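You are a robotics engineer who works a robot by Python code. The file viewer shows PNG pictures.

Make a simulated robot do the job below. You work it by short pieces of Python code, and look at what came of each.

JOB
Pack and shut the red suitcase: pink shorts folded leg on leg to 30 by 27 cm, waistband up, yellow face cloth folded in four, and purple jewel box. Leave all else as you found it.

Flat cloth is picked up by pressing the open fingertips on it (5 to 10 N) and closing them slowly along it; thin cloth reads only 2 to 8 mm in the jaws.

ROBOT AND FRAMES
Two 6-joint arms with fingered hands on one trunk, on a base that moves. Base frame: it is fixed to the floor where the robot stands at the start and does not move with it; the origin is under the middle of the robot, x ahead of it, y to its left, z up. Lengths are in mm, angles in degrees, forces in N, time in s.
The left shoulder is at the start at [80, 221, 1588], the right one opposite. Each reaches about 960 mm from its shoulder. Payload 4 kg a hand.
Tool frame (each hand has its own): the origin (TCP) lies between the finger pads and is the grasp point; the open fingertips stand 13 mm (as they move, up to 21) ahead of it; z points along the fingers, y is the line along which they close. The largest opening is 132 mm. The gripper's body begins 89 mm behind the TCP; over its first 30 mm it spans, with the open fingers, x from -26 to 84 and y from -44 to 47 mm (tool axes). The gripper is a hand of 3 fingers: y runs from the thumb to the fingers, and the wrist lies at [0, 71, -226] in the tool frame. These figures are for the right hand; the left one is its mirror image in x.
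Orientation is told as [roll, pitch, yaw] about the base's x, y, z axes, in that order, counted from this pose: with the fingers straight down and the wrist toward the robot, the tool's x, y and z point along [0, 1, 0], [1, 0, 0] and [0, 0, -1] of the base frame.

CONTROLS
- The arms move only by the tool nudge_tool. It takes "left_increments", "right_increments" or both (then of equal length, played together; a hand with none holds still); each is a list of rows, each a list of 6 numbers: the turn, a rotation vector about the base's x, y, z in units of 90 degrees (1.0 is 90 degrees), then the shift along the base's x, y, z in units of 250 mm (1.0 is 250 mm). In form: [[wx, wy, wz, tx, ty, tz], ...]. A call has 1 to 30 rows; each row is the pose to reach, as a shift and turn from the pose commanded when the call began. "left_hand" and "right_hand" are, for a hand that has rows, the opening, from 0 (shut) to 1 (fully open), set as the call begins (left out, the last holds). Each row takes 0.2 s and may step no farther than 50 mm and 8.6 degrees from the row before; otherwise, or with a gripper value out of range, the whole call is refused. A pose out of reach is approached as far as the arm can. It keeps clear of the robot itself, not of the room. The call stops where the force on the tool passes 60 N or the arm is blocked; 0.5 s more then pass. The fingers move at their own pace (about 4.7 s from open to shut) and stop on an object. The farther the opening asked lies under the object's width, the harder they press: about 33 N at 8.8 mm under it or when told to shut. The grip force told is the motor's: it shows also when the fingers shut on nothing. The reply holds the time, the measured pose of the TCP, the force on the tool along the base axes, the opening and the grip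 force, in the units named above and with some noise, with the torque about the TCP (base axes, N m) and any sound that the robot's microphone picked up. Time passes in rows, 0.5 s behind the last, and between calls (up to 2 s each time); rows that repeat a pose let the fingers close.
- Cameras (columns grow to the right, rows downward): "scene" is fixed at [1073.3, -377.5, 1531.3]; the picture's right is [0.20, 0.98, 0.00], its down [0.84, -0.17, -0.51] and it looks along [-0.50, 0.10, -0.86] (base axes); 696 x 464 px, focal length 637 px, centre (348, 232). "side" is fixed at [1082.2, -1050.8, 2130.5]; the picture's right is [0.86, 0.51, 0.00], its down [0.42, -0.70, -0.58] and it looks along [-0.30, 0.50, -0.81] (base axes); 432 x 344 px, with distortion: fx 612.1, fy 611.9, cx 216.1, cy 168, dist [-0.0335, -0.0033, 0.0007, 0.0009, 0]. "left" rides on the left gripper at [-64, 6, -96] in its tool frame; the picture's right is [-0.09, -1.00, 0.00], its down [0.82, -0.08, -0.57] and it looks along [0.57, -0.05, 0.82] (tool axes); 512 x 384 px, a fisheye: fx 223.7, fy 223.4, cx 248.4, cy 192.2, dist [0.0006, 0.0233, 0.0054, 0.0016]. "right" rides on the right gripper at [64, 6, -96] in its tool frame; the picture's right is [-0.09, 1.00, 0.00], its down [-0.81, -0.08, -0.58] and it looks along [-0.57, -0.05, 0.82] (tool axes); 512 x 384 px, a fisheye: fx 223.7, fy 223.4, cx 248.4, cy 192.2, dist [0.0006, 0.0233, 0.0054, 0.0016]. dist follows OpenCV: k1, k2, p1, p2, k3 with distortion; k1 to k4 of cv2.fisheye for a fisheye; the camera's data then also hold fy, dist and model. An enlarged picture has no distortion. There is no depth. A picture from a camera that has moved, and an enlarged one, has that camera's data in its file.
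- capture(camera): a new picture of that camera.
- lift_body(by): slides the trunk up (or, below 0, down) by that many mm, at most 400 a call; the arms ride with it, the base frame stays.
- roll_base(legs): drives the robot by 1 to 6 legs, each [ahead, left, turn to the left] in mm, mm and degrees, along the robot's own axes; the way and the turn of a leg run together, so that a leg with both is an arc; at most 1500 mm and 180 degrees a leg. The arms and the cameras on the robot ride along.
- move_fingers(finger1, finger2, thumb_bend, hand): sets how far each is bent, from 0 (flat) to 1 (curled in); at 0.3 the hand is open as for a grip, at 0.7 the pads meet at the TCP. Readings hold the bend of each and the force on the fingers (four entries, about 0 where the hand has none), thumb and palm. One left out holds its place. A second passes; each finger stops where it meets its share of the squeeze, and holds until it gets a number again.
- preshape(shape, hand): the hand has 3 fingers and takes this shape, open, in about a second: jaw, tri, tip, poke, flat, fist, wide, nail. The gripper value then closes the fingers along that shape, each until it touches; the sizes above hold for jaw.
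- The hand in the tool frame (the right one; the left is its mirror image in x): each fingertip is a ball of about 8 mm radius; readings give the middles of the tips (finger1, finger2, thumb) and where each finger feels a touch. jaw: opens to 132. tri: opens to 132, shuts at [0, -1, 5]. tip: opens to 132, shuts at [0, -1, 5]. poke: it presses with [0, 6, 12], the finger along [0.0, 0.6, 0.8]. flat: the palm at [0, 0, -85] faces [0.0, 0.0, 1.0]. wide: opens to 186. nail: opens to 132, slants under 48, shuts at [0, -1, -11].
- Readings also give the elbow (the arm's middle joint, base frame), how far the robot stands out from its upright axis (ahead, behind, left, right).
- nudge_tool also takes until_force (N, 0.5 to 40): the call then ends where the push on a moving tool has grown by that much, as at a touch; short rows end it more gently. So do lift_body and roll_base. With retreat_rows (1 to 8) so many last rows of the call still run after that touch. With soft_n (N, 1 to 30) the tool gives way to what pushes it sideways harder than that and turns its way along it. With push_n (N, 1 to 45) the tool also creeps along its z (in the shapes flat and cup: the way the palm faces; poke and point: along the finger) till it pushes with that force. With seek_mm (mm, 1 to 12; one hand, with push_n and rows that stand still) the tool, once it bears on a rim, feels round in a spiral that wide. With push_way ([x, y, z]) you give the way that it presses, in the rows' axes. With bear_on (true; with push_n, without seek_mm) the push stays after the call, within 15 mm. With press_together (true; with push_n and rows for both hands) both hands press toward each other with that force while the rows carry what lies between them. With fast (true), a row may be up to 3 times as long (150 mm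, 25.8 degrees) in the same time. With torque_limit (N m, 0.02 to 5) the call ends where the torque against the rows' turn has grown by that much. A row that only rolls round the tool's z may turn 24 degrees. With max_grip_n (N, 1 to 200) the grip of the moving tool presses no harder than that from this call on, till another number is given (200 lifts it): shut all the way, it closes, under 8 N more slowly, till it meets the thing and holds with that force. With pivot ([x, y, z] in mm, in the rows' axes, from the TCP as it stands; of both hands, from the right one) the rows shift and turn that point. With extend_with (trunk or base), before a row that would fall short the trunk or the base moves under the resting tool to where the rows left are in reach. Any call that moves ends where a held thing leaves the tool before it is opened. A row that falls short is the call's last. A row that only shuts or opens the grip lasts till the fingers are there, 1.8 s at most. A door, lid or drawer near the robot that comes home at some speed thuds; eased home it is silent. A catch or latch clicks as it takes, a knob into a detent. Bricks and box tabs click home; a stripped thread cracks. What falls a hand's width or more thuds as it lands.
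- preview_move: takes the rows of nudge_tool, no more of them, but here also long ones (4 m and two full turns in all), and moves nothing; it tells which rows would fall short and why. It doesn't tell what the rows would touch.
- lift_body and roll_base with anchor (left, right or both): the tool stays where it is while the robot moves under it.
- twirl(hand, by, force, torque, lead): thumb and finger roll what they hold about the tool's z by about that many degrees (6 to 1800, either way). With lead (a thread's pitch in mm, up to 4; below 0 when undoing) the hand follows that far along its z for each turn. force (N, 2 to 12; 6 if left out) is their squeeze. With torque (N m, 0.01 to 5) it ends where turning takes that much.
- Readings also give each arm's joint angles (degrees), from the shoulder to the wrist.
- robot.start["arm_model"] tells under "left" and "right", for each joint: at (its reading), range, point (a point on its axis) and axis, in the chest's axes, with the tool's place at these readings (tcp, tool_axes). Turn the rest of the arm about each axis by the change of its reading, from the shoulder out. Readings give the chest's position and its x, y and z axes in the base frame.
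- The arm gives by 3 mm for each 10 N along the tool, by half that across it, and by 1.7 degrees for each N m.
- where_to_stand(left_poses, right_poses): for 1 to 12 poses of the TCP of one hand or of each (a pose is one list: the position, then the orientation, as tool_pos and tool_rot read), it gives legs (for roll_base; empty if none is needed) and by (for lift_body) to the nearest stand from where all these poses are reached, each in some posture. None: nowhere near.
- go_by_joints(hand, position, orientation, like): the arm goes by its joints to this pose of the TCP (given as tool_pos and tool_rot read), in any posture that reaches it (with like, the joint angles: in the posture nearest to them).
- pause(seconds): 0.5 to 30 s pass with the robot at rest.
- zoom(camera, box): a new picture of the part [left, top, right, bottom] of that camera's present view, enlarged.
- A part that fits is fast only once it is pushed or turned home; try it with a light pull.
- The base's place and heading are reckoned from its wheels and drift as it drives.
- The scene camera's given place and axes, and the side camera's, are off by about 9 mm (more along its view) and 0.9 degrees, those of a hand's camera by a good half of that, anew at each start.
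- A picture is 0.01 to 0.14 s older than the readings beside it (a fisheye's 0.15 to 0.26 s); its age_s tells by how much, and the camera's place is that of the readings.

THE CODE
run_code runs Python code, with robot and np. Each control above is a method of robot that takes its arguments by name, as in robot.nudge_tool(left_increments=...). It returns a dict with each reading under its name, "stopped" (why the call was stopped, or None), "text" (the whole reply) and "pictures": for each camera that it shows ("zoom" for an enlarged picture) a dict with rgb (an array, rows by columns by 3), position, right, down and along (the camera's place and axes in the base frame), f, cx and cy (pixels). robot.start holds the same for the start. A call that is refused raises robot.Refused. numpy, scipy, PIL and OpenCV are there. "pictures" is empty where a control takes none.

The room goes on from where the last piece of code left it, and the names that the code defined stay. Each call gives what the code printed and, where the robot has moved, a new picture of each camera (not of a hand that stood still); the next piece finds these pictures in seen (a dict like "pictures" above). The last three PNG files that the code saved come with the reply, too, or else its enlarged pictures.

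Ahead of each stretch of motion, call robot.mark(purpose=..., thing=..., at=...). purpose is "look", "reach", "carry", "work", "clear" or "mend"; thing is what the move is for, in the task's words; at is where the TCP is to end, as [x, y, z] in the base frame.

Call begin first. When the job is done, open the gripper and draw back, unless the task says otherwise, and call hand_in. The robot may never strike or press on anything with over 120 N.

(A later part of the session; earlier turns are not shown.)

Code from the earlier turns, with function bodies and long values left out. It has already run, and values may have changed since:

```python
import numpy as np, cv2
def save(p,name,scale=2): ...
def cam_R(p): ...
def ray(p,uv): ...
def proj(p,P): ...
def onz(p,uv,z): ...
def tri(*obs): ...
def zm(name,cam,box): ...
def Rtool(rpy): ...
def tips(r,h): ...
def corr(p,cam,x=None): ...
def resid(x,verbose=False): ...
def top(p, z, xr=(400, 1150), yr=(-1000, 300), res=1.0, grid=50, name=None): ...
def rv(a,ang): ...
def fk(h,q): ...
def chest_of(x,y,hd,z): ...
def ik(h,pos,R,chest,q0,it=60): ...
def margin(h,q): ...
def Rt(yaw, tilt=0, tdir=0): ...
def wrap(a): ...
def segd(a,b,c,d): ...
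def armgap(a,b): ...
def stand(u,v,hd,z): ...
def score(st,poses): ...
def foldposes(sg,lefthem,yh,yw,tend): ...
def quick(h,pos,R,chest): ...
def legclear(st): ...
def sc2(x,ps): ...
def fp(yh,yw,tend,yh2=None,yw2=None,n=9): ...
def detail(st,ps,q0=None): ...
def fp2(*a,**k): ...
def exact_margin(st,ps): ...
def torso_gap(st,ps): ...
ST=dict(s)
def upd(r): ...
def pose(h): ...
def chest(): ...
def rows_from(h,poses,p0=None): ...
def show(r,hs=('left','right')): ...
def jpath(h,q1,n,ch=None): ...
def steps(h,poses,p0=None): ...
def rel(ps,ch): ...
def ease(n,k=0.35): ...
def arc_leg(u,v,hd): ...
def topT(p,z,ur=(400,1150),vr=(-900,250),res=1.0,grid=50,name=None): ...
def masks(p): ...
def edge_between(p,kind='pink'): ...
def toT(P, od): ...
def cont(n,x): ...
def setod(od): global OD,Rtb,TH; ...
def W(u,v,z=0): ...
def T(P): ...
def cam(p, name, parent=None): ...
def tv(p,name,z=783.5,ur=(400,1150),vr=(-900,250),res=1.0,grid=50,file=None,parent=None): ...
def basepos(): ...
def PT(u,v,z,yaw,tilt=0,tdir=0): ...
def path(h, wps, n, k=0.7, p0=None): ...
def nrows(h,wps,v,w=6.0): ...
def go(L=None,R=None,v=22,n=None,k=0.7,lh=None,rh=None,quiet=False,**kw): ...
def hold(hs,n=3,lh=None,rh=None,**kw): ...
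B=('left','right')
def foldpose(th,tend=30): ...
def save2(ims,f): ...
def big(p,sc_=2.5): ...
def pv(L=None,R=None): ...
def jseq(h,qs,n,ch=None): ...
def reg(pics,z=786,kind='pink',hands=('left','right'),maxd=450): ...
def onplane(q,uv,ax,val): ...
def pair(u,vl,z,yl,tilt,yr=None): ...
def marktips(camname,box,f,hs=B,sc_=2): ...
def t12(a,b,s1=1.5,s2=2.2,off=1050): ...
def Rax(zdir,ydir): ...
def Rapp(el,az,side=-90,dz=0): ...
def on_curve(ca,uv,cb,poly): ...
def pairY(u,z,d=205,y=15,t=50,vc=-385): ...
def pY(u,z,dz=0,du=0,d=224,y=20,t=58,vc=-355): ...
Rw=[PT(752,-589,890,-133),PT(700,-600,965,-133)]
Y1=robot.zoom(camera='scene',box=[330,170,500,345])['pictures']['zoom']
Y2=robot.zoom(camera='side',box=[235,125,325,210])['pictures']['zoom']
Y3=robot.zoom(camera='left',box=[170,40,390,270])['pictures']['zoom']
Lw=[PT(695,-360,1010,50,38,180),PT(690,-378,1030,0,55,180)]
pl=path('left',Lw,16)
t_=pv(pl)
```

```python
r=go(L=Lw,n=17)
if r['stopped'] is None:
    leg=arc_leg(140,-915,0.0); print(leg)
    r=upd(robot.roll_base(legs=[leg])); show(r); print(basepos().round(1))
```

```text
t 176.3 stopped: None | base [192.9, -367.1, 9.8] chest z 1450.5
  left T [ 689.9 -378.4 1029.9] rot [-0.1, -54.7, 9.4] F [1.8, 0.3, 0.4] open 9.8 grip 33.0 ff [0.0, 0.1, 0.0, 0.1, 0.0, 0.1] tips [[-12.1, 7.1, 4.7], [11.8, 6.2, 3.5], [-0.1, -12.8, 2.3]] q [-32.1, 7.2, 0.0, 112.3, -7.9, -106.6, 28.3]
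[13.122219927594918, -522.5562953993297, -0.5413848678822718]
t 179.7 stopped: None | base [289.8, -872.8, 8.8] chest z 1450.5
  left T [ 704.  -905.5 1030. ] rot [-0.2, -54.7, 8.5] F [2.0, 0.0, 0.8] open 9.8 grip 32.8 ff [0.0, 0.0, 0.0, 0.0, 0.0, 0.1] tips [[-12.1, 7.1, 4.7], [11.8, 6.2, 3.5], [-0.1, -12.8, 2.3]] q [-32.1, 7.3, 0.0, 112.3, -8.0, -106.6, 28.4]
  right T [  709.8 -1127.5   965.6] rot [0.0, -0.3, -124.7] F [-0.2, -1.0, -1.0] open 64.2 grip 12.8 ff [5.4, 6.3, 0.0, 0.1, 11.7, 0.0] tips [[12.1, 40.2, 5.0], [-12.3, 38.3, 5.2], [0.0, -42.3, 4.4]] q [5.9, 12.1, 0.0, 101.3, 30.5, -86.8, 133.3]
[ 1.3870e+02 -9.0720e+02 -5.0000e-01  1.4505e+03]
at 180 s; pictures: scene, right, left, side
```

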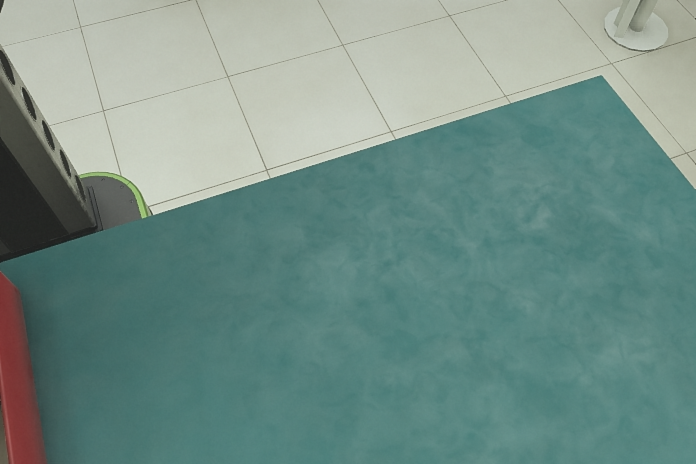

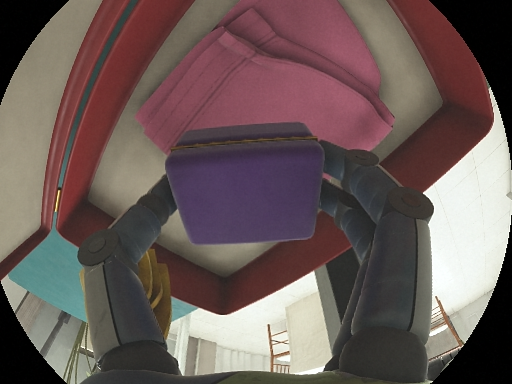

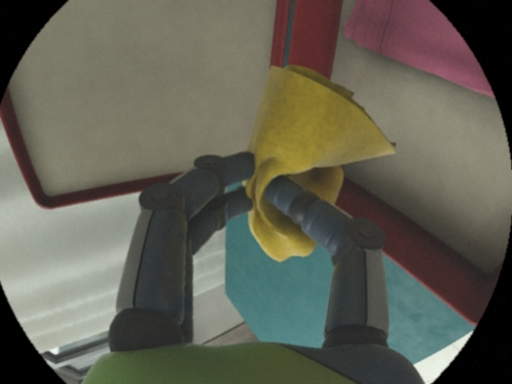

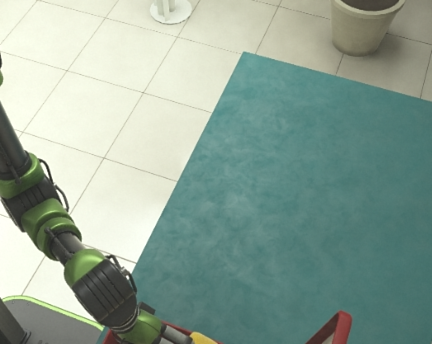

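```python
S10=dict(seen)
kw=dict(ur=(460,900),vr=(-1200,-740),res=0.65,grid=25)
save2([tv(S10[c],c,z=786,**kw) for c in('left','right')],'a.png')
Y3=robot.zoom(camera='left',box=[200,40,430,280])['pictures']['zoom']; Y4=robot.zoom(camera='right',box=[50,220,220,384])['pictures']['zoom']; save2([big(Y3,1.4),big(Y4,1.4)],'b.png')
```

```text
at 181 s; pictures: a.png, b.png
```

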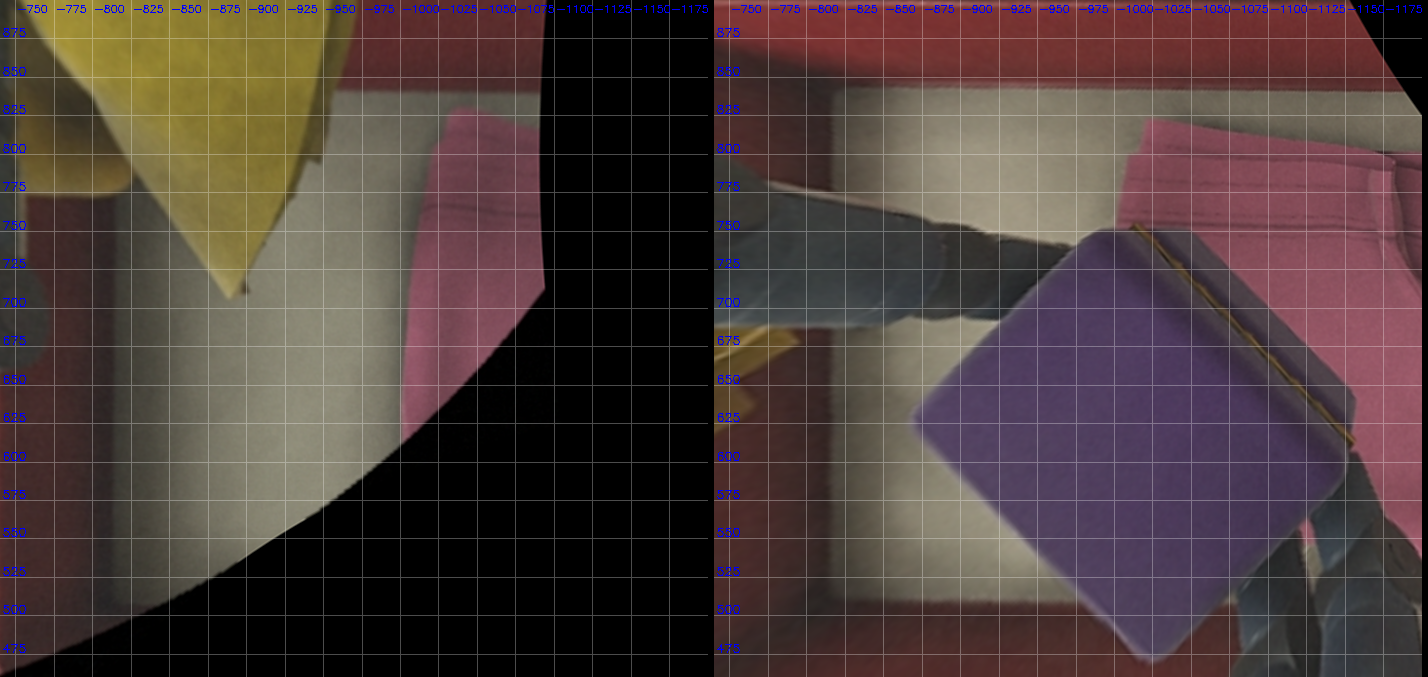

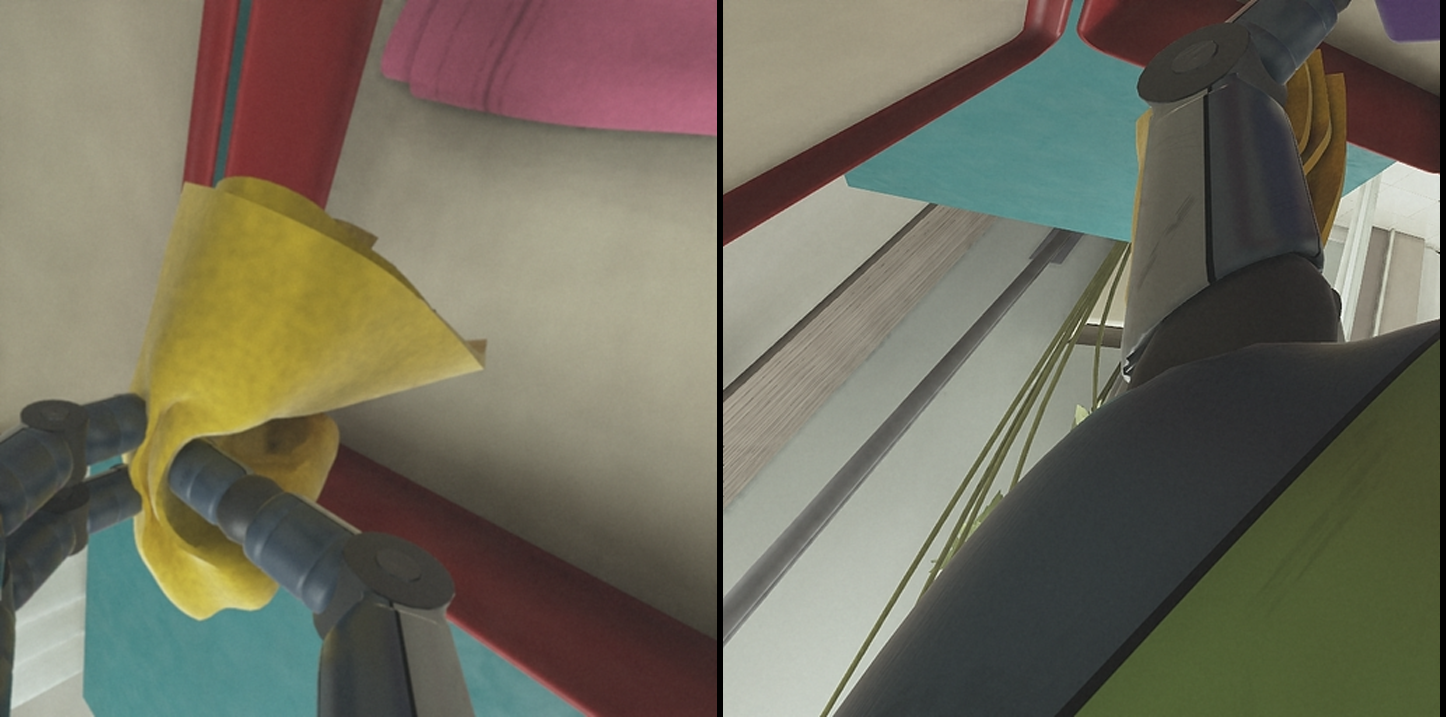

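```python
w1=[PT(750,-918,985,0,55,180),PT(778,-924,945,0,55,180),PT(812,-925,926,0,55,180)]
w2=[PT(770,-912,906,0,54,180),PT(722,-904,878,0,50,180),PT(682,-903,842,0,44,180),PT(662,-903,818,0,40,180)]
t_=pv(w1+w2); print(t_); detail(basepos(),[(p,pose('right')) for p in w1+w2],{h:ST[h+'_joint angles'] for h in B})
if t_.startswith('every row'):
    r=go(L=w1,n=8)
    r=go(L=w2,n=13,k=0.5)
Y3=robot.zoom(camera='left',box=[130,0,430,300])['pictures']['zoom']; save2([big(Y3,1.6)],'b.png')
```

```text
every row is in reach
 l e0 re 188 elz1093 q[-30  13  97  -8 -97  29] r e0 re 200 elz1094 q[  6  13 100  31 -86 133] gap 209
 l e0 re 144 elz1100 q[-29  16  86  -7 -89  29] r e0 re 200 elz1094 q[  6  13 100  31 -86 133] gap 204
 l e0 re 108 elz1113 q[-27  20  76  -7 -83  28] r e0 re 200 elz1094 q[  6  13 100  31 -86 133] gap 202
 l e0 re 131 elz1096 q[-28  14  82  -7 -84  29] r e0 re 200 elz1094 q[  6  13 100  31 -86 133] gap 216
 l e0 re 146 elz1085 q[-30   8  86  -5 -86  30] r e0 re 200 elz1094 q[  6  13 100  31 -86 133] gap 231
 l e0 re 142 elz1082 q[-31   6  85  -2 -88  31] r e0 re 200 elz1094 q[  6  13 100  31 -86 133] gap 248
 l e0 re 133 elz1081 q[-31   6  83   0 -89  32] r e0 re 200 elz1094 q[  6  13 100  31 -86 133] gap 258
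t 183.6 stopped: None | base [289.8, -873.1, 8.8] chest z 1450.5
  left T [ 811.6 -926.6  926.1] rot [0.0, -55.1, 9.1] F [1.2, 0.0, 0.8] open 9.8 grip 33.0 ff [0.1, 0.1, 0.0, 0.0, 0.0, 0.0] tips [[-11.7, 8.6, 4.9], [11.8, 6.2, 3.5], [-0.1, -12.8, 2.3]] q [-27.7, 19.3, 0.0, 77.9, -7.1, -83.7, 27.8]
t 186.6 stopped: None | base [289.8, -873.1, 8.8] chest z 1450.5
  left T [ 663.1 -903.2  818.9] rot [0.1, -40.0, 9.5] F [3.2, 0.4, 2.0] open 9.8 grip 32.4 ff [0.0, 0.1, 0.0, 0.0, 0.1, 0.0] tips [[-11.9, 7.0, 4.4], [11.8, 6.2, 3.5], [0.8, -14.0, 2.3]] q [-31.1, 4.9, 0.0, 84.5, -0.1, -89.3, 31.8]
at 187 s; pictures: scene, left, side, b.png
```

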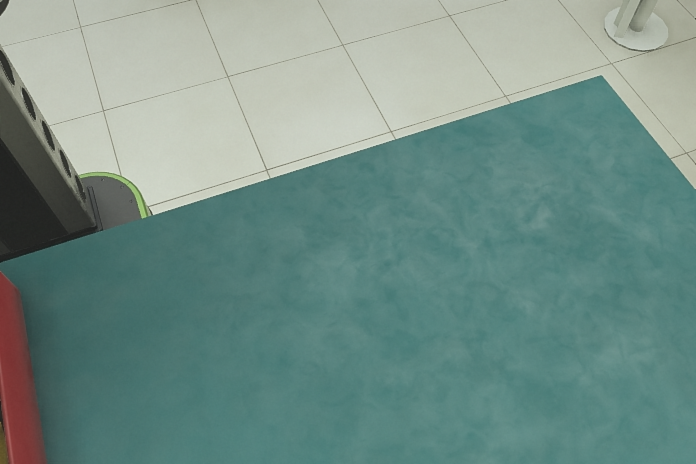

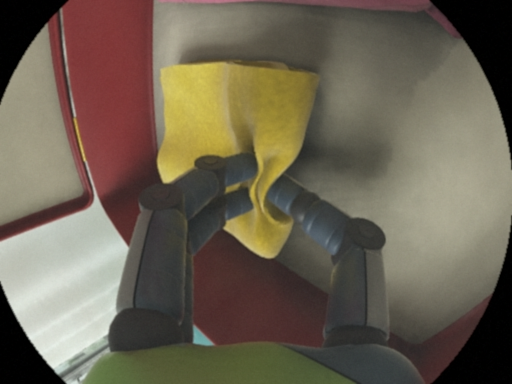

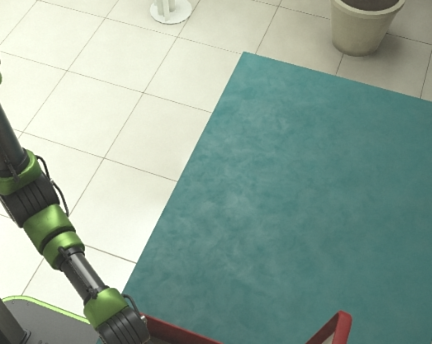

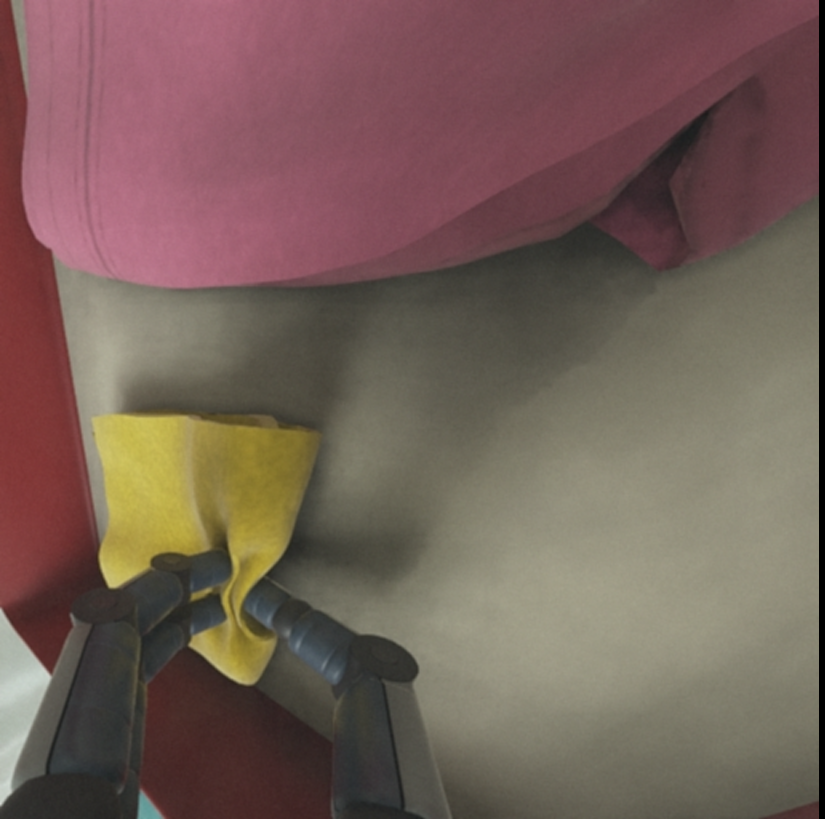

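```python
robot.mark(purpose='clear',thing='yellow face cloth',at=W(640,-870,950).tolist())
r=go(L=[PT(658,-903,822,0,39,180)],n=3,lh=0.25)
Lw=[PT(632,-903,845,0,38,180),PT(625,-895,900,0,42,180),PT(640,-870,950,0,48,180)]
t_=pv(Lw); print(t_)
if t_.startswith('every row'): r=go(L=Lw,n=8)
RP=robot.capture(camera='right')['pictures']['right']
```

```text
t 188.1 stopped: None | base [289.8, -873.1, 8.8] chest z 1450.5
  left T [ 657.1 -902.7  820.9] rot [-0.1, -38.9, 9.0] F [1.6, 0.3, 0.9] open 33.1 grip 8.4 ff [0.0, 0.1, 0.0, 0.0, 0.0, 0.1] tips [[-11.9, 23.7, 4.8], [12.0, 23.8, 5.2], [0.6, -24.4, 2.9]] q [-31.0, 4.4, 0.0, 85.7, 0.6, -90.8, 31.1]
every row is in reach
t 189.3 stopped: stopped in row 4 (left hand): the held thing left the tool; the commanded pose is now the measured one | base [289.8, -873.1, 8.8] chest z 1450.4
  left T [ 626.5 -899.6  871.9] rot [0.0, -40.0, 9.4] F [1.6, 0.0, 0.8] open 32.8 grip 0.1 ff [0.0, 0.0, 0.1, 0.1, 0.0, 0.0] tips [[-11.9, 23.7, 4.8], [12.0, 23.8, 5.2], [0.5, -25.4, 4.2]] q [-33.5, -0.5, 0.0, 99.5, 0.0, -98.9, 33.9]
  ! stopped in row 4 (left hand): the held thing left the tool; the commanded pose is now the measured one
at 189 s; pictures: scene, left, side
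```

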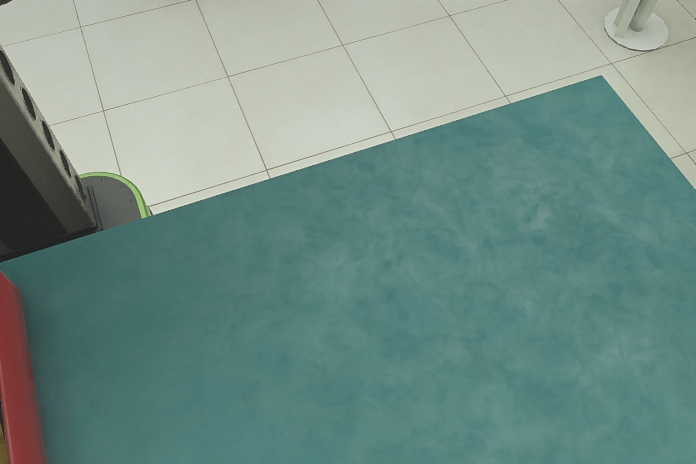

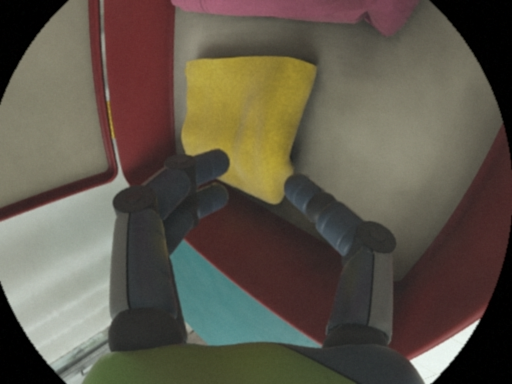

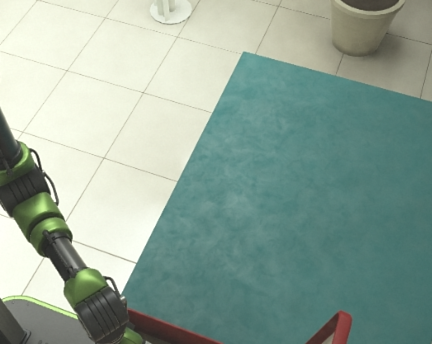

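```python
LP=robot.capture(camera='left')['pictures']['left']; RP=robot.capture(camera='right')['pictures']['right']
kw=dict(ur=(560,860),vr=(-1060,-780),res=0.45,grid=25)
save2([tv(LP,'left',z=803,**kw),tv(RP,'right',z=803,**kw)],'a.png')
Y3=robot.zoom(camera='left',box=[165,40,335,210])['pictures']['zoom']; Y4=robot.zoom(camera='right',box=[100,150,270,300])['pictures']['zoom']; save2([big(Y3,1.5),big(Y4,1.5)],'b.png')
```

```text
at 189 s; pictures: a.png, b.png
```

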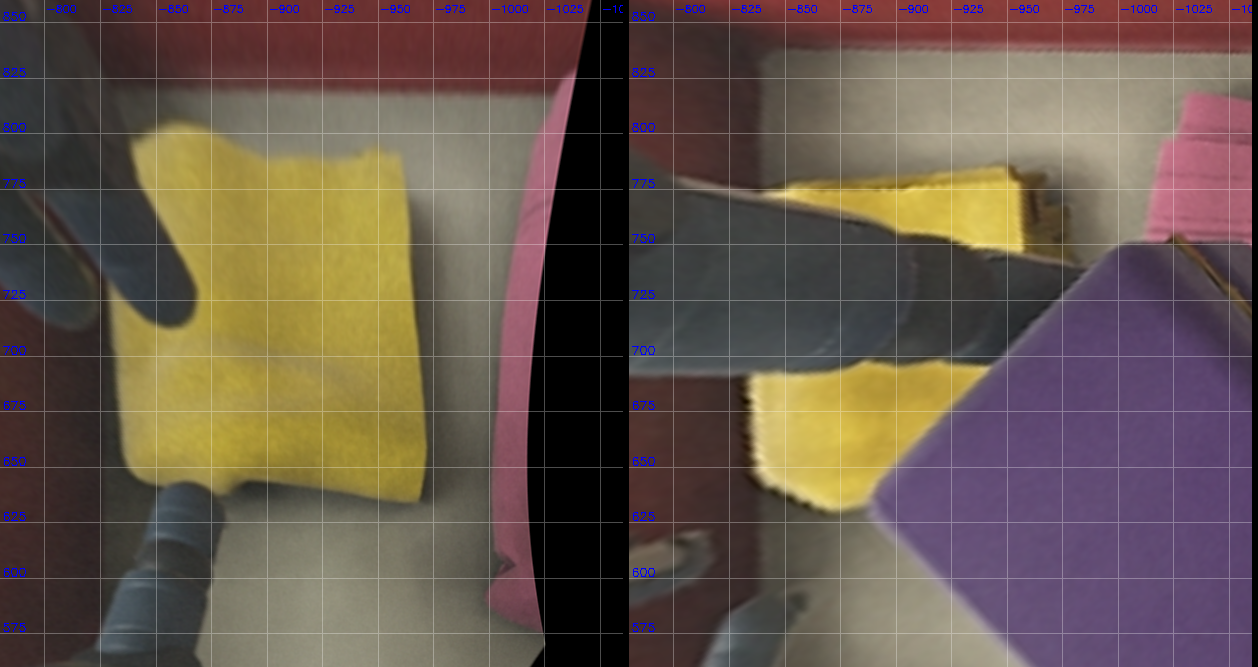

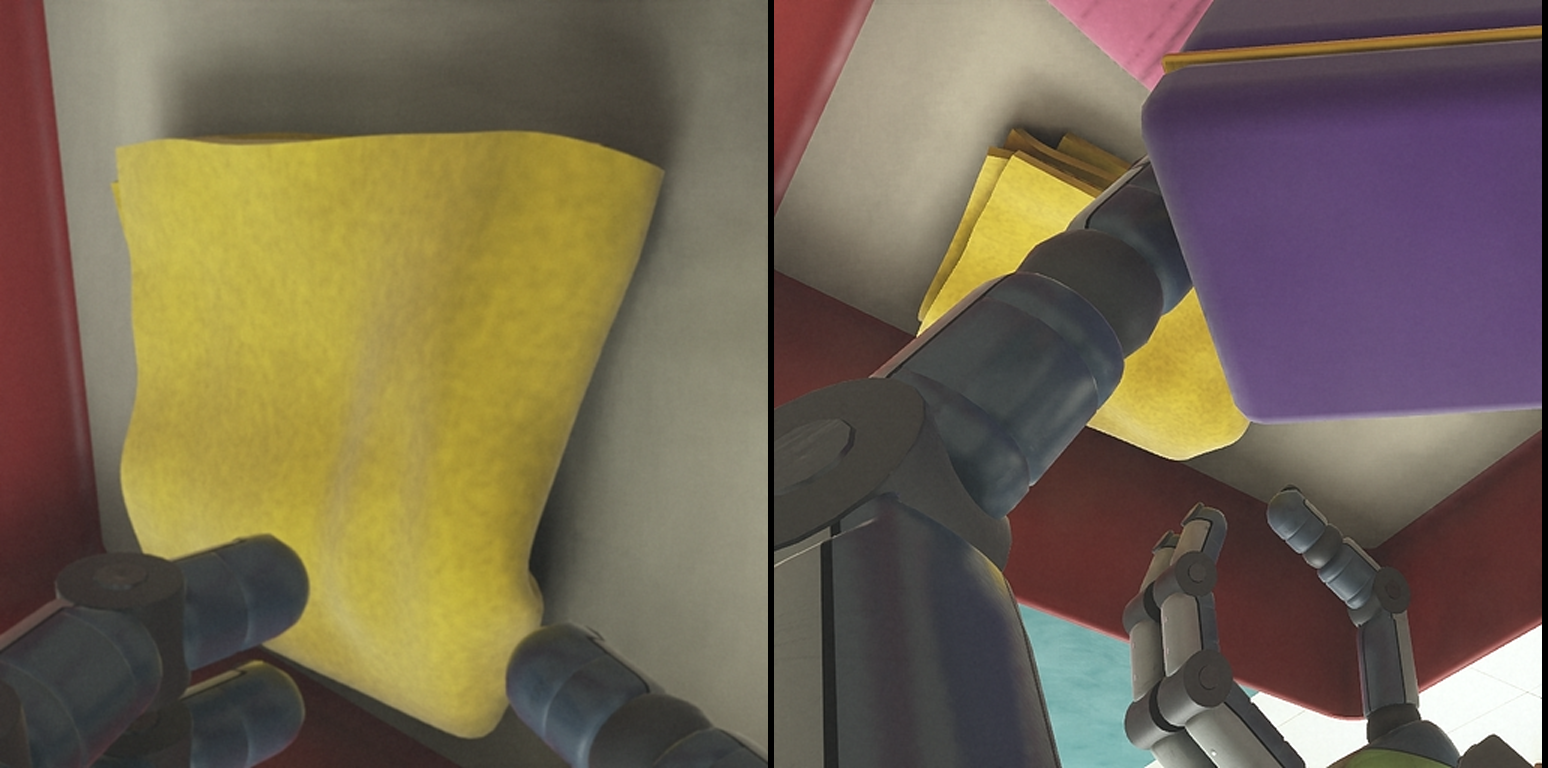

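```python
Lw=[PT(630,-885,945,0,46,180),PT(650,-790,990,10,52,180),PT(680,-690,1000,20,55,180)]
Rw=[PT(690,-1100,965,-127),PT(600,-945,950,-98),PT(576,-916,900,-90),PT(575,-915,825,-90)]
pl,pr=path('left',Lw,20),path('right',Rw,20); print(steps('left',pl),steps('right',pr))
detail(basepos(),list(zip(pl,pr))[1::3],{h:ST[h+'_joint angles'] for h in B}); t_=pv(pl,pr); print(t_)
```

```text
(np.float64(22.1), np.float64(2.1)) (np.float64(24.5), np.float64(3.8))
 l e0 re 207 elz1076 q[ -34    0  101   -1 -100   34] r e0 re 207 elz1092 q[  5  12 101  32 -88 131] gap 241
 l e0 re 239 elz1075 q[ -34   -1  108   -2 -104   33] r e0 re 223 elz1087 q[  0   9 105  33 -90 129] gap 191
 l e0 re 272 elz1074 q[ -30   -3  115   -2 -104   32] r e0 re 237 elz1082 q[ -7   6 108  34 -92 127] gap 146
 l e0 re 304 elz1074 q[ -20   -7  122    1 -102   27] r e0 re 241 elz1080 q[-16   4 109  36 -92 124] gap 146
 l e0 re 314 elz1074 q[ -10   -8  124    6 -100   21] r e0 re 220 elz1077 q[-21   2 104  37 -89 117] gap 164
 l e0 re 312 elz1074 q[ -1  -8 123  11 -99  17] r e0 re 185 elz1077 q[-22   1  96  37 -82 111] gap 217
 l e0 re 306 elz1074 q[  4  -7 122  14 -99  14] r e0 re 162 elz1077 q[-22   1  91  38 -78 108] gap 252
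every row is in reach
at 189 s; pictures: scene, side
```

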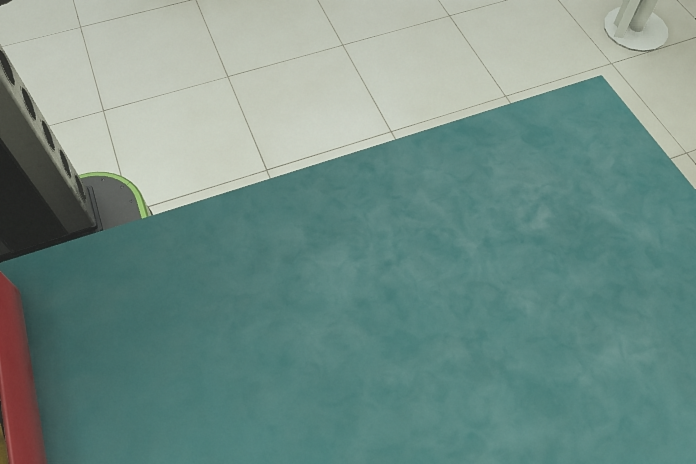

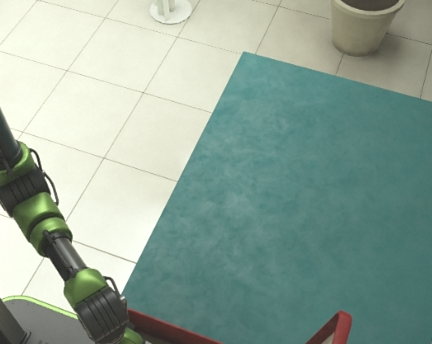

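```python
pl=path('left',Lw,13); pl=pl+[pl[-1]]*9; pr=[pose('right')]*2+path('right',Rw,20)
print(steps('left',pl),min(np.linalg.norm(a[0]-b[0]) for a,b in zip(pl,pr)))
robot.mark(purpose='carry',thing='purple jewel box',at=W(575,-915,808).tolist())
r=upd(robot.nudge_tool(left_increments=rows_from('left',pl),right_increments=rows_from('right',pr))); show(r)
```

```text
(np.float64(34.2), np.float64(3.2)) 239.6344753313725
t 194.2 stopped: None | base [289.8, -873.1, 8.8] chest z 1450.5
  left T [ 680.  -689.3  999.7] rot [-26.0, -50.3, 41.3] F [1.6, -0.1, 0.9] open 32.8 grip 0.1 ff [0.1, 0.0, 0.1, 0.0, 0.1, 0.1] tips [[-11.9, 23.7, 4.8], [12.0, 23.8, 5.2], [0.5, -25.4, 4.2]] q [4.7, -7.7, 0.0, 122.8, 14.2, -99.1, 13.3]
  right T [ 574.7 -914.   825.4] rot [0.0, -0.1, -80.9] F [-0.3, -1.6, -0.2] open 64.1 grip 12.3 ff [5.3, 6.3, 0.0, 0.0, 11.7, 0.0] tips [[12.1, 40.2, 5.0], [-12.3, 38.3, 5.2], [0.0, -42.3, 4.4]] q [-22.6, 0.5, 0.0, 91.8, 37.4, -77.7, 108.9]
at 194 s; pictures: scene, right, left, side
```

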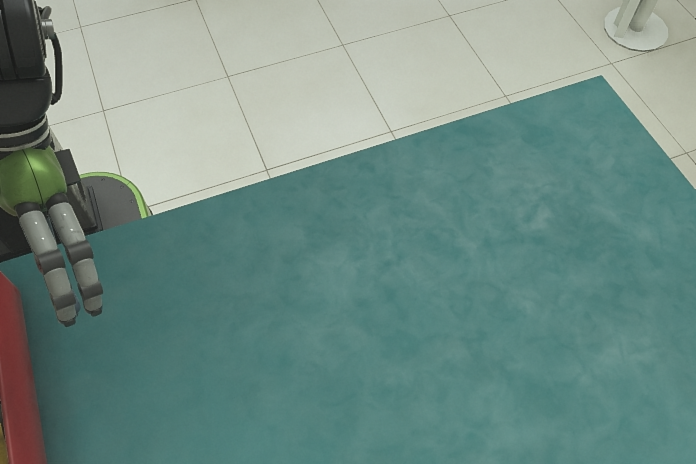

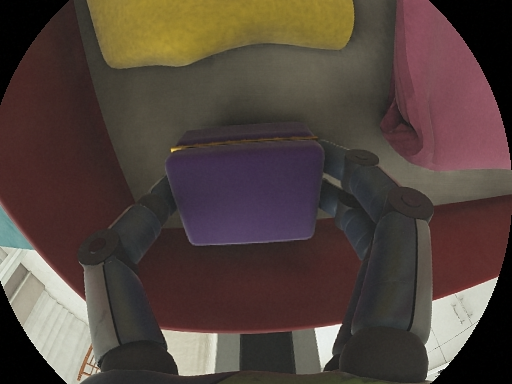

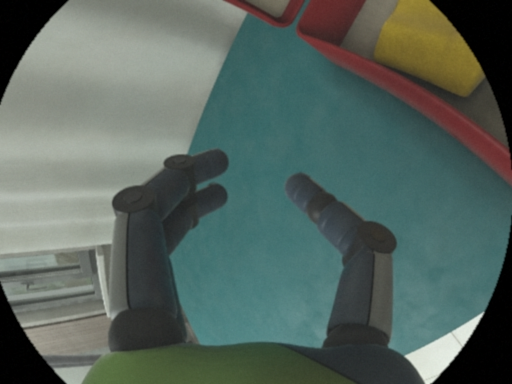

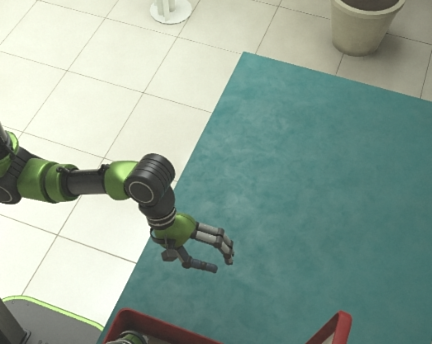

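```python
r=go(R=[PT(575,-914,800,-90)],n=8,k=0,until_force=3)
print(r['text'][-300:])
if r['stopped']:
    robot.mark(purpose='clear',thing='purple jewel box',at=W(600,-915,960).tolist())
    r=hold(('right',),2,rh=0.62)
```

```text
t 196.2 stopped: stopped in row 8 (right hand): the force on the tool changed by as much as was asked; the commanded pose now lies on the row's line, as far along as the tool got | base [289.8, -873.1, 8.8] chest z 1450.4
  right T [ 575.2 -914.4  808.6] rot [0.0, -0.1, -80.9] F [0.3, -0.4, 0.6] open 64.1 grip 12.5 ff [5.3, 6.6, 0.1, 0.0, 12.1, 0.0] tips [[12.1, 40.2, 5.0], [-12.3, 38.3, 5.2], [0.0, -42.3, 4.4]] q [-22.5, 0.8, 0.0, 88.7, 37.8, -75.4, 107.1]
 310.0]
chest position: [291.9, -873.7, 1450.4]
chest axes: [[0.9879, 0.1549, -0.0019], [-0.1549, 0.9879, -0.0004], [0.0018, 0.0007, 1.0]]
stopped in row 8 (right hand): the force on the tool changed by as much as was asked; the commanded pose now lies on the row's line, as far along as the tool got
t 197.8 stopped: None | base [289.8, -873.1, 8.8] chest z 1450.5
  right T [ 575.2 -914.4  808.5] rot [-0.1, -0.1, -80.4] F [0.3, -0.5, 0.1] open 81.0 grip 0.0 ff [0.0, 0.1, 0.1, 0.0, 0.1, 0.0] tips [[11.4, 49.3, 5.9], [-11.9, 48.1, 4.5], [0.5, -49.7, 4.3]] q [-22.4, 1.0, 0.0, 88.5, 37.9, -75.8, 106.6]
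at 198 s; pictures: scene, right, side
```

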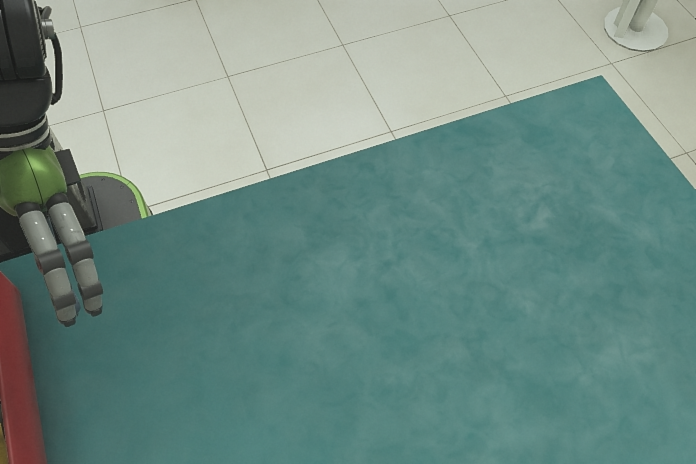

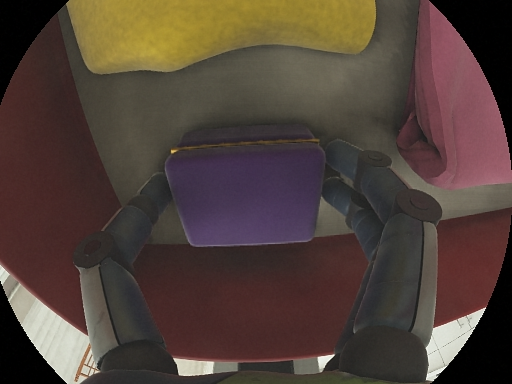

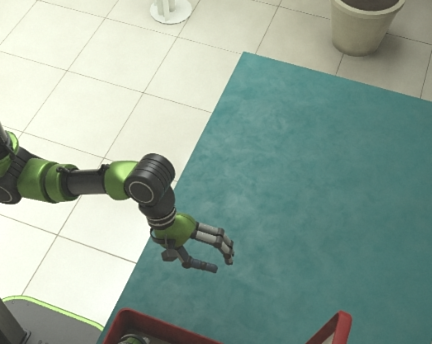

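```python
Rw=[PT(577,-915,880,-90),PT(640,-960,975,-95,8,180),PT(745,-1050,1030,-100,12,180)]
t_=pv(None,Rw); print(t_)
if t_.startswith('every row'): r=go(R=Rw,n=14)
```

```text
every row is in reach
t 201.1 stopped: None | base [289.8, -873.1, 8.8] chest z 1450.5
  right T [  745.2 -1050.1  1029.4] rot [12.0, 2.3, -90.6] F [0.5, -0.9, -0.6] open 81.1 grip 0.1 ff [0.0, 0.0, 0.1, 0.0, 0.0, 0.1] tips [[11.4, 49.3, 5.9], [-11.9, 48.1, 4.5], [0.5, -49.7, 4.3]] q [-1.6, 18.1, 0.0, 102.6, 39.3, -97.0, 110.4]
at 201 s; pictures: scene, right, side
```

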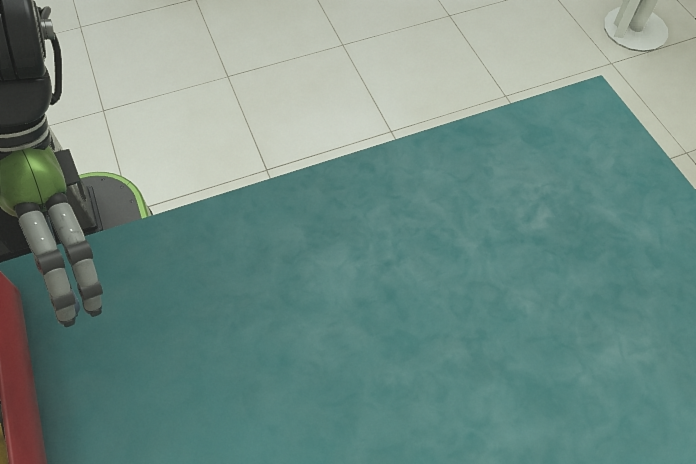

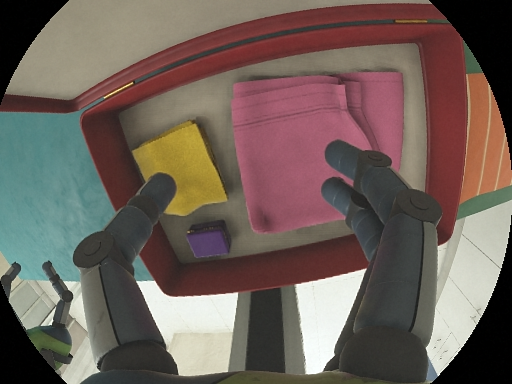

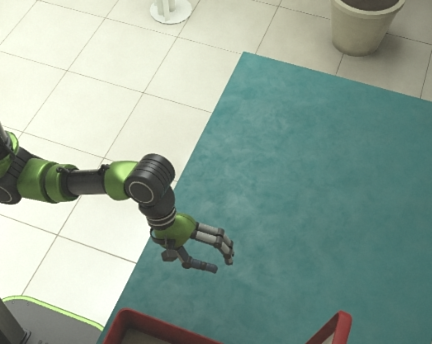

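```python
RP=dict(seen['right']); S11=dict(seen)
kw=dict(ur=(470,900),vr=(-1400,-770),res=0.5,grid=25)
save2([tv(RP,'right',z=795,**kw)],'a.png')
Y4=robot.zoom(camera='right',box=[120,105,245,230])['pictures']['zoom']; Y5=robot.zoom(camera='right',box=[165,110,235,180])['pictures']['zoom']; save2([big(Y4,1.5),big(Y5,1.5)],'b.png')
Y6=robot.zoom(camera='right',box=[220,50,420,250])['pictures']['zoom']; save2([big(Y6,1.8)],'c.png')
```

```text
at 201 s; pictures: a.png, b.png, c.png
```

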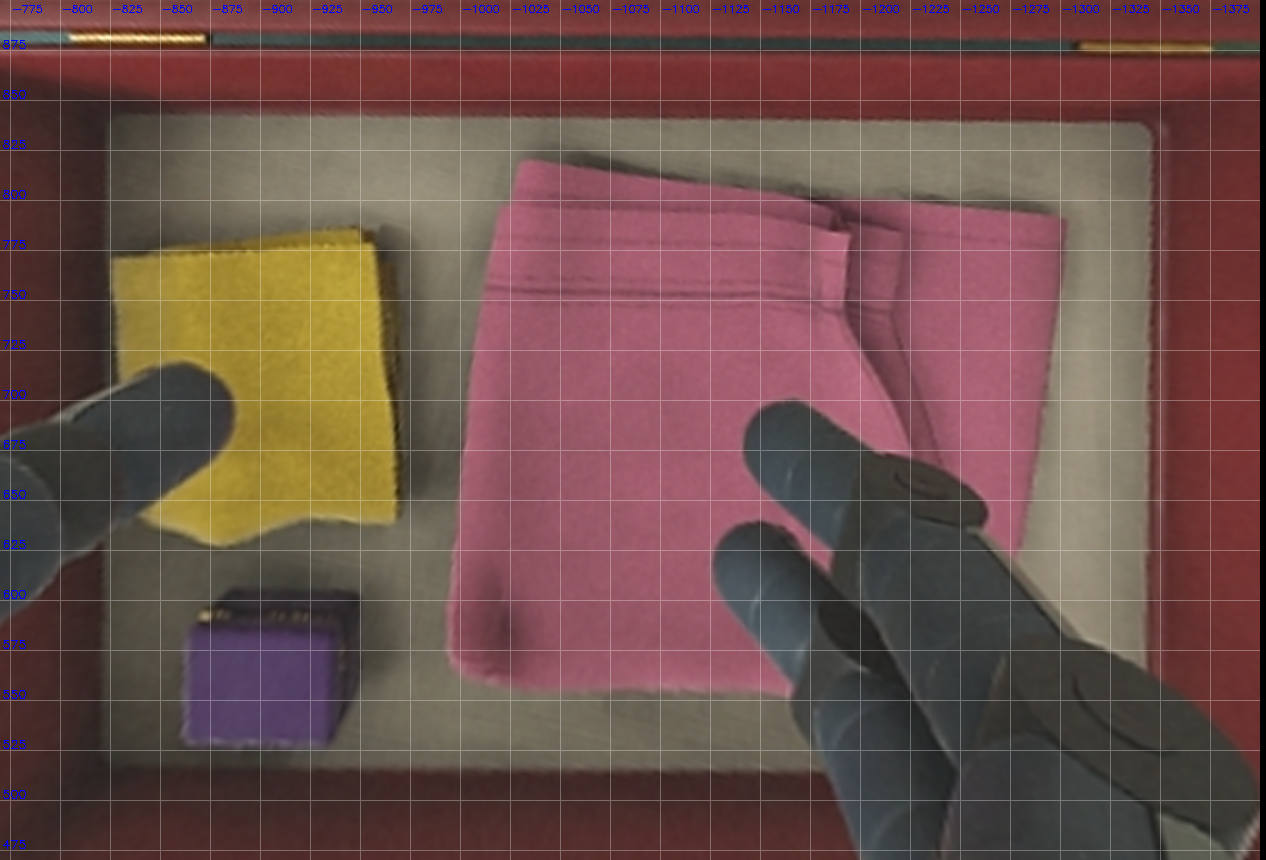

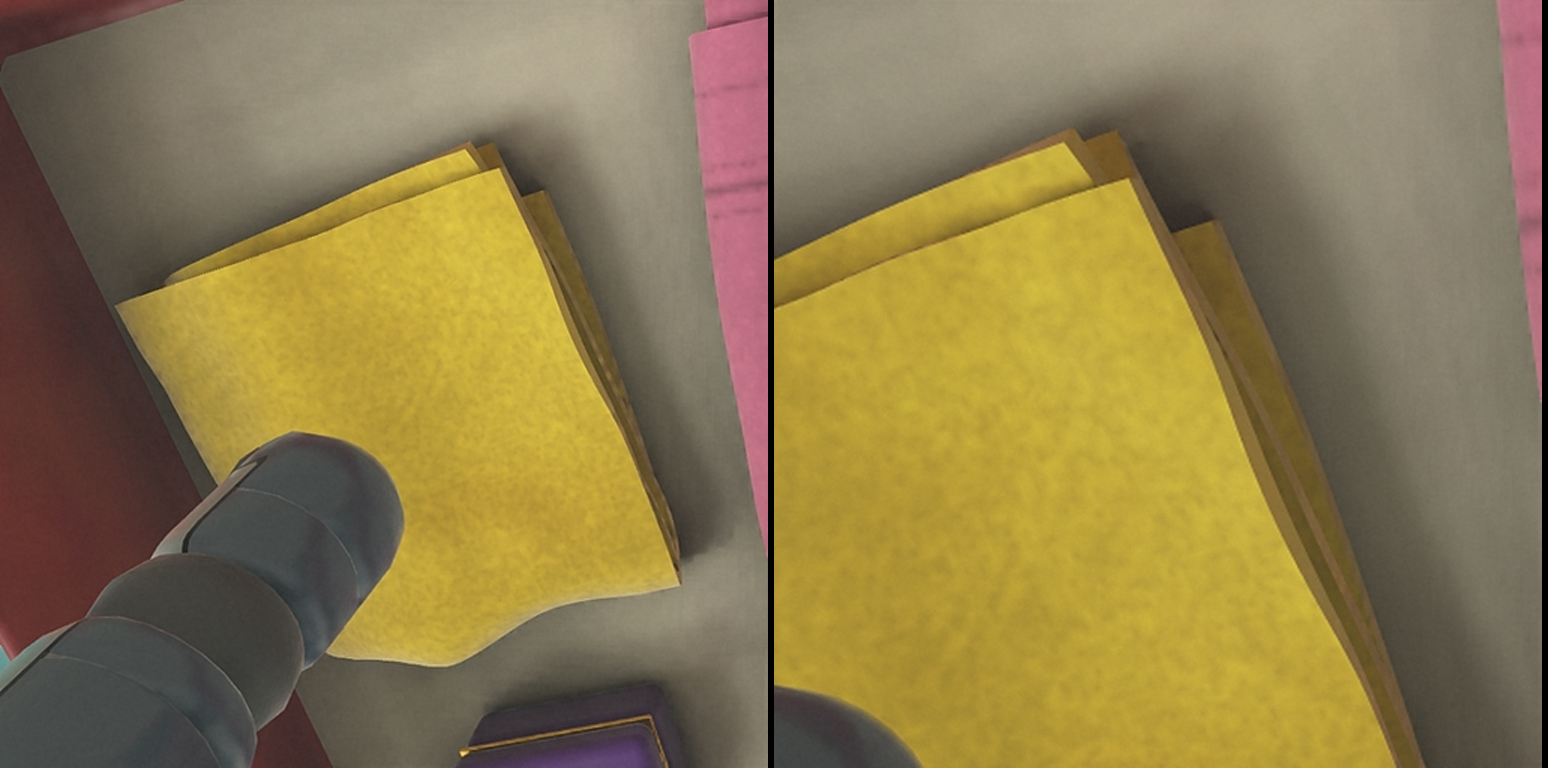

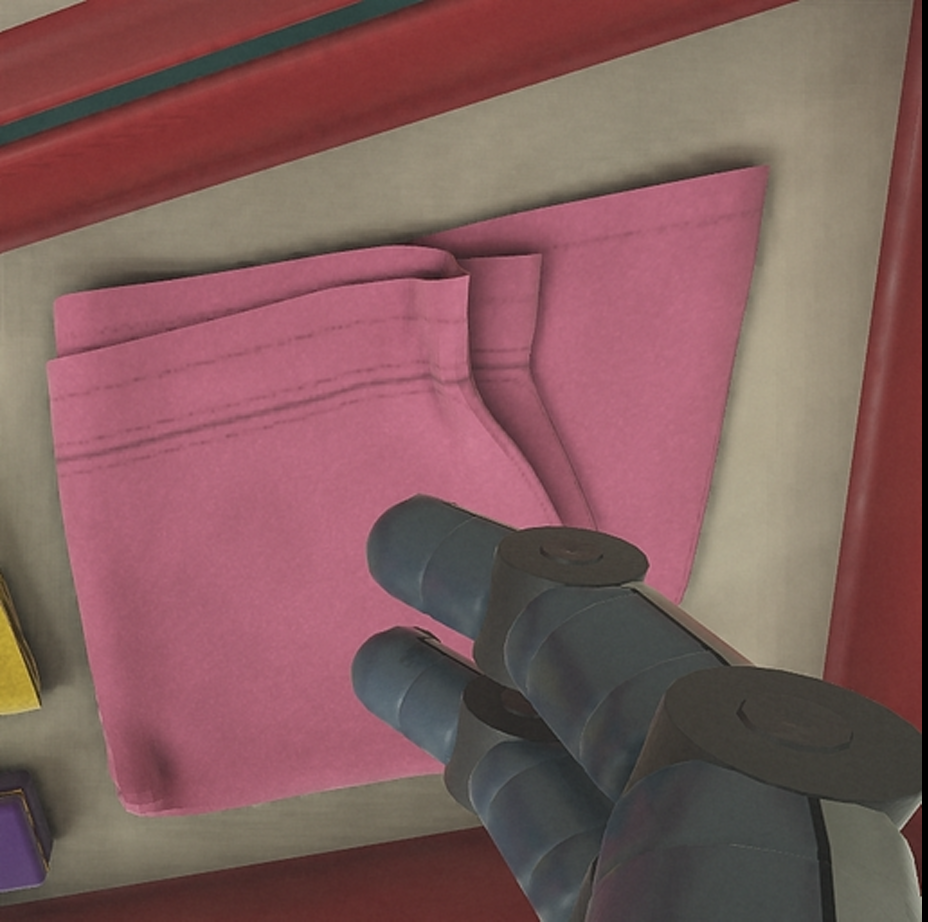

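```python
Rw=[PT(790,-1070,1095,-55,42,180),PT(830,-1083,1143,0,66,180)]
pr=path('right',Rw,18); print(steps('right',pr)); detail(basepos(),[(None,p) for p in pr[1::3]+pr[-1:]],{h:ST[h+'_joint angles'] for h in B}); t_=pv(None,pr); print(t_)
```

```text
(np.float64(11.6), np.float64(8.5))
 r e0 re 210 elz1110 q[ -1  19 102  39 -99 104] 
 r e0 re 222 elz1111 q[  -2   20  105   37 -103   88] 
 r e0 re 234 elz1111 q[  -1   20  107   34 -107   65] 
 r e0 re 242 elz1114 q[  -3   21  109   21 -111   42] 
 r e0 re 249 elz1112 q[  -5   20  110    7 -109   21] 
 r e0 re 252 elz1109 q[  -6   19  111   -1 -105    7] 
 r e0 re 253 elz1108 q[  -6   19  111   -3 -104    5] 
every row is in reach
at 201 s; pictures: scene, side
```

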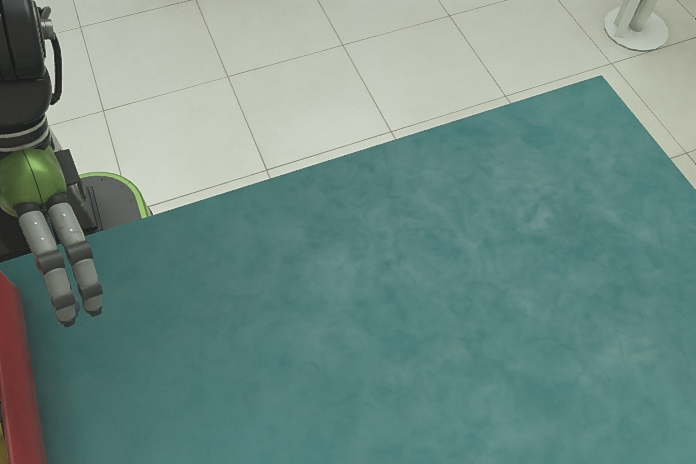

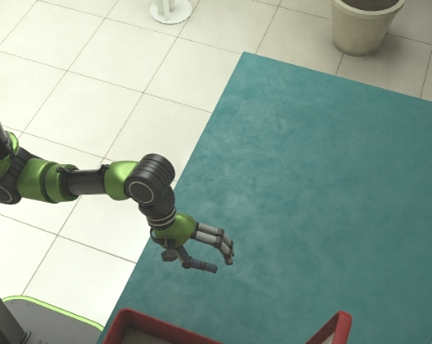

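```python
import inspect
print(basepos())
show(ST,B)
```

```text
[ 1.38635963e+02 -9.07511737e+02 -4.58615132e-01  1.45050000e+03]
t 201.1 stopped: None | base [289.8, -873.1, 8.8] chest z 1450.5
  left T [ 680.1 -689.7  999.7] rot [-26.0, -50.3, 41.3] F [1.8, 0.0, 1.0] open 32.8 grip 0.1 ff [0.1, 0.0, 0.0, 0.0, 0.1, 0.0] tips [[-11.9, 23.7, 4.8], [12.0, 23.8, 5.2], [0.5, -25.4, 4.2]] q [4.7, -7.7, 0.0, 122.9, 14.2, -99.1, 13.3]
  right T [  745.2 -1050.1  1029.4] rot [12.0, 2.3, -90.6] F [0.5, -0.9, -0.6] open 81.1 grip 0.1 ff [0.0, 0.0, 0.1, 0.0, 0.0, 0.1] tips [[11.4, 49.3, 5.9], [-11.9, 48.1, 4.5], [0.5, -49.7, 4.3]] q [-1.6, 18.1, 0.0, 102.6, 39.3, -97.0, 110.4]
at 201 s; pictures: none, as the robot has not moved
```

```python
pr=robot.capture(camera='right')['pictures']['right']; pl=robot.capture(camera='left')['pictures']['left']; psd=robot.capture(camera='side')['pictures']['side']
save2([big(pr,2)],'a.png'); save2([big(pl,2)],'b.png'); save2([big(psd,2)],'c.png')
```

```text
at 201 s; pictures: a.png, b.png, c.png
```

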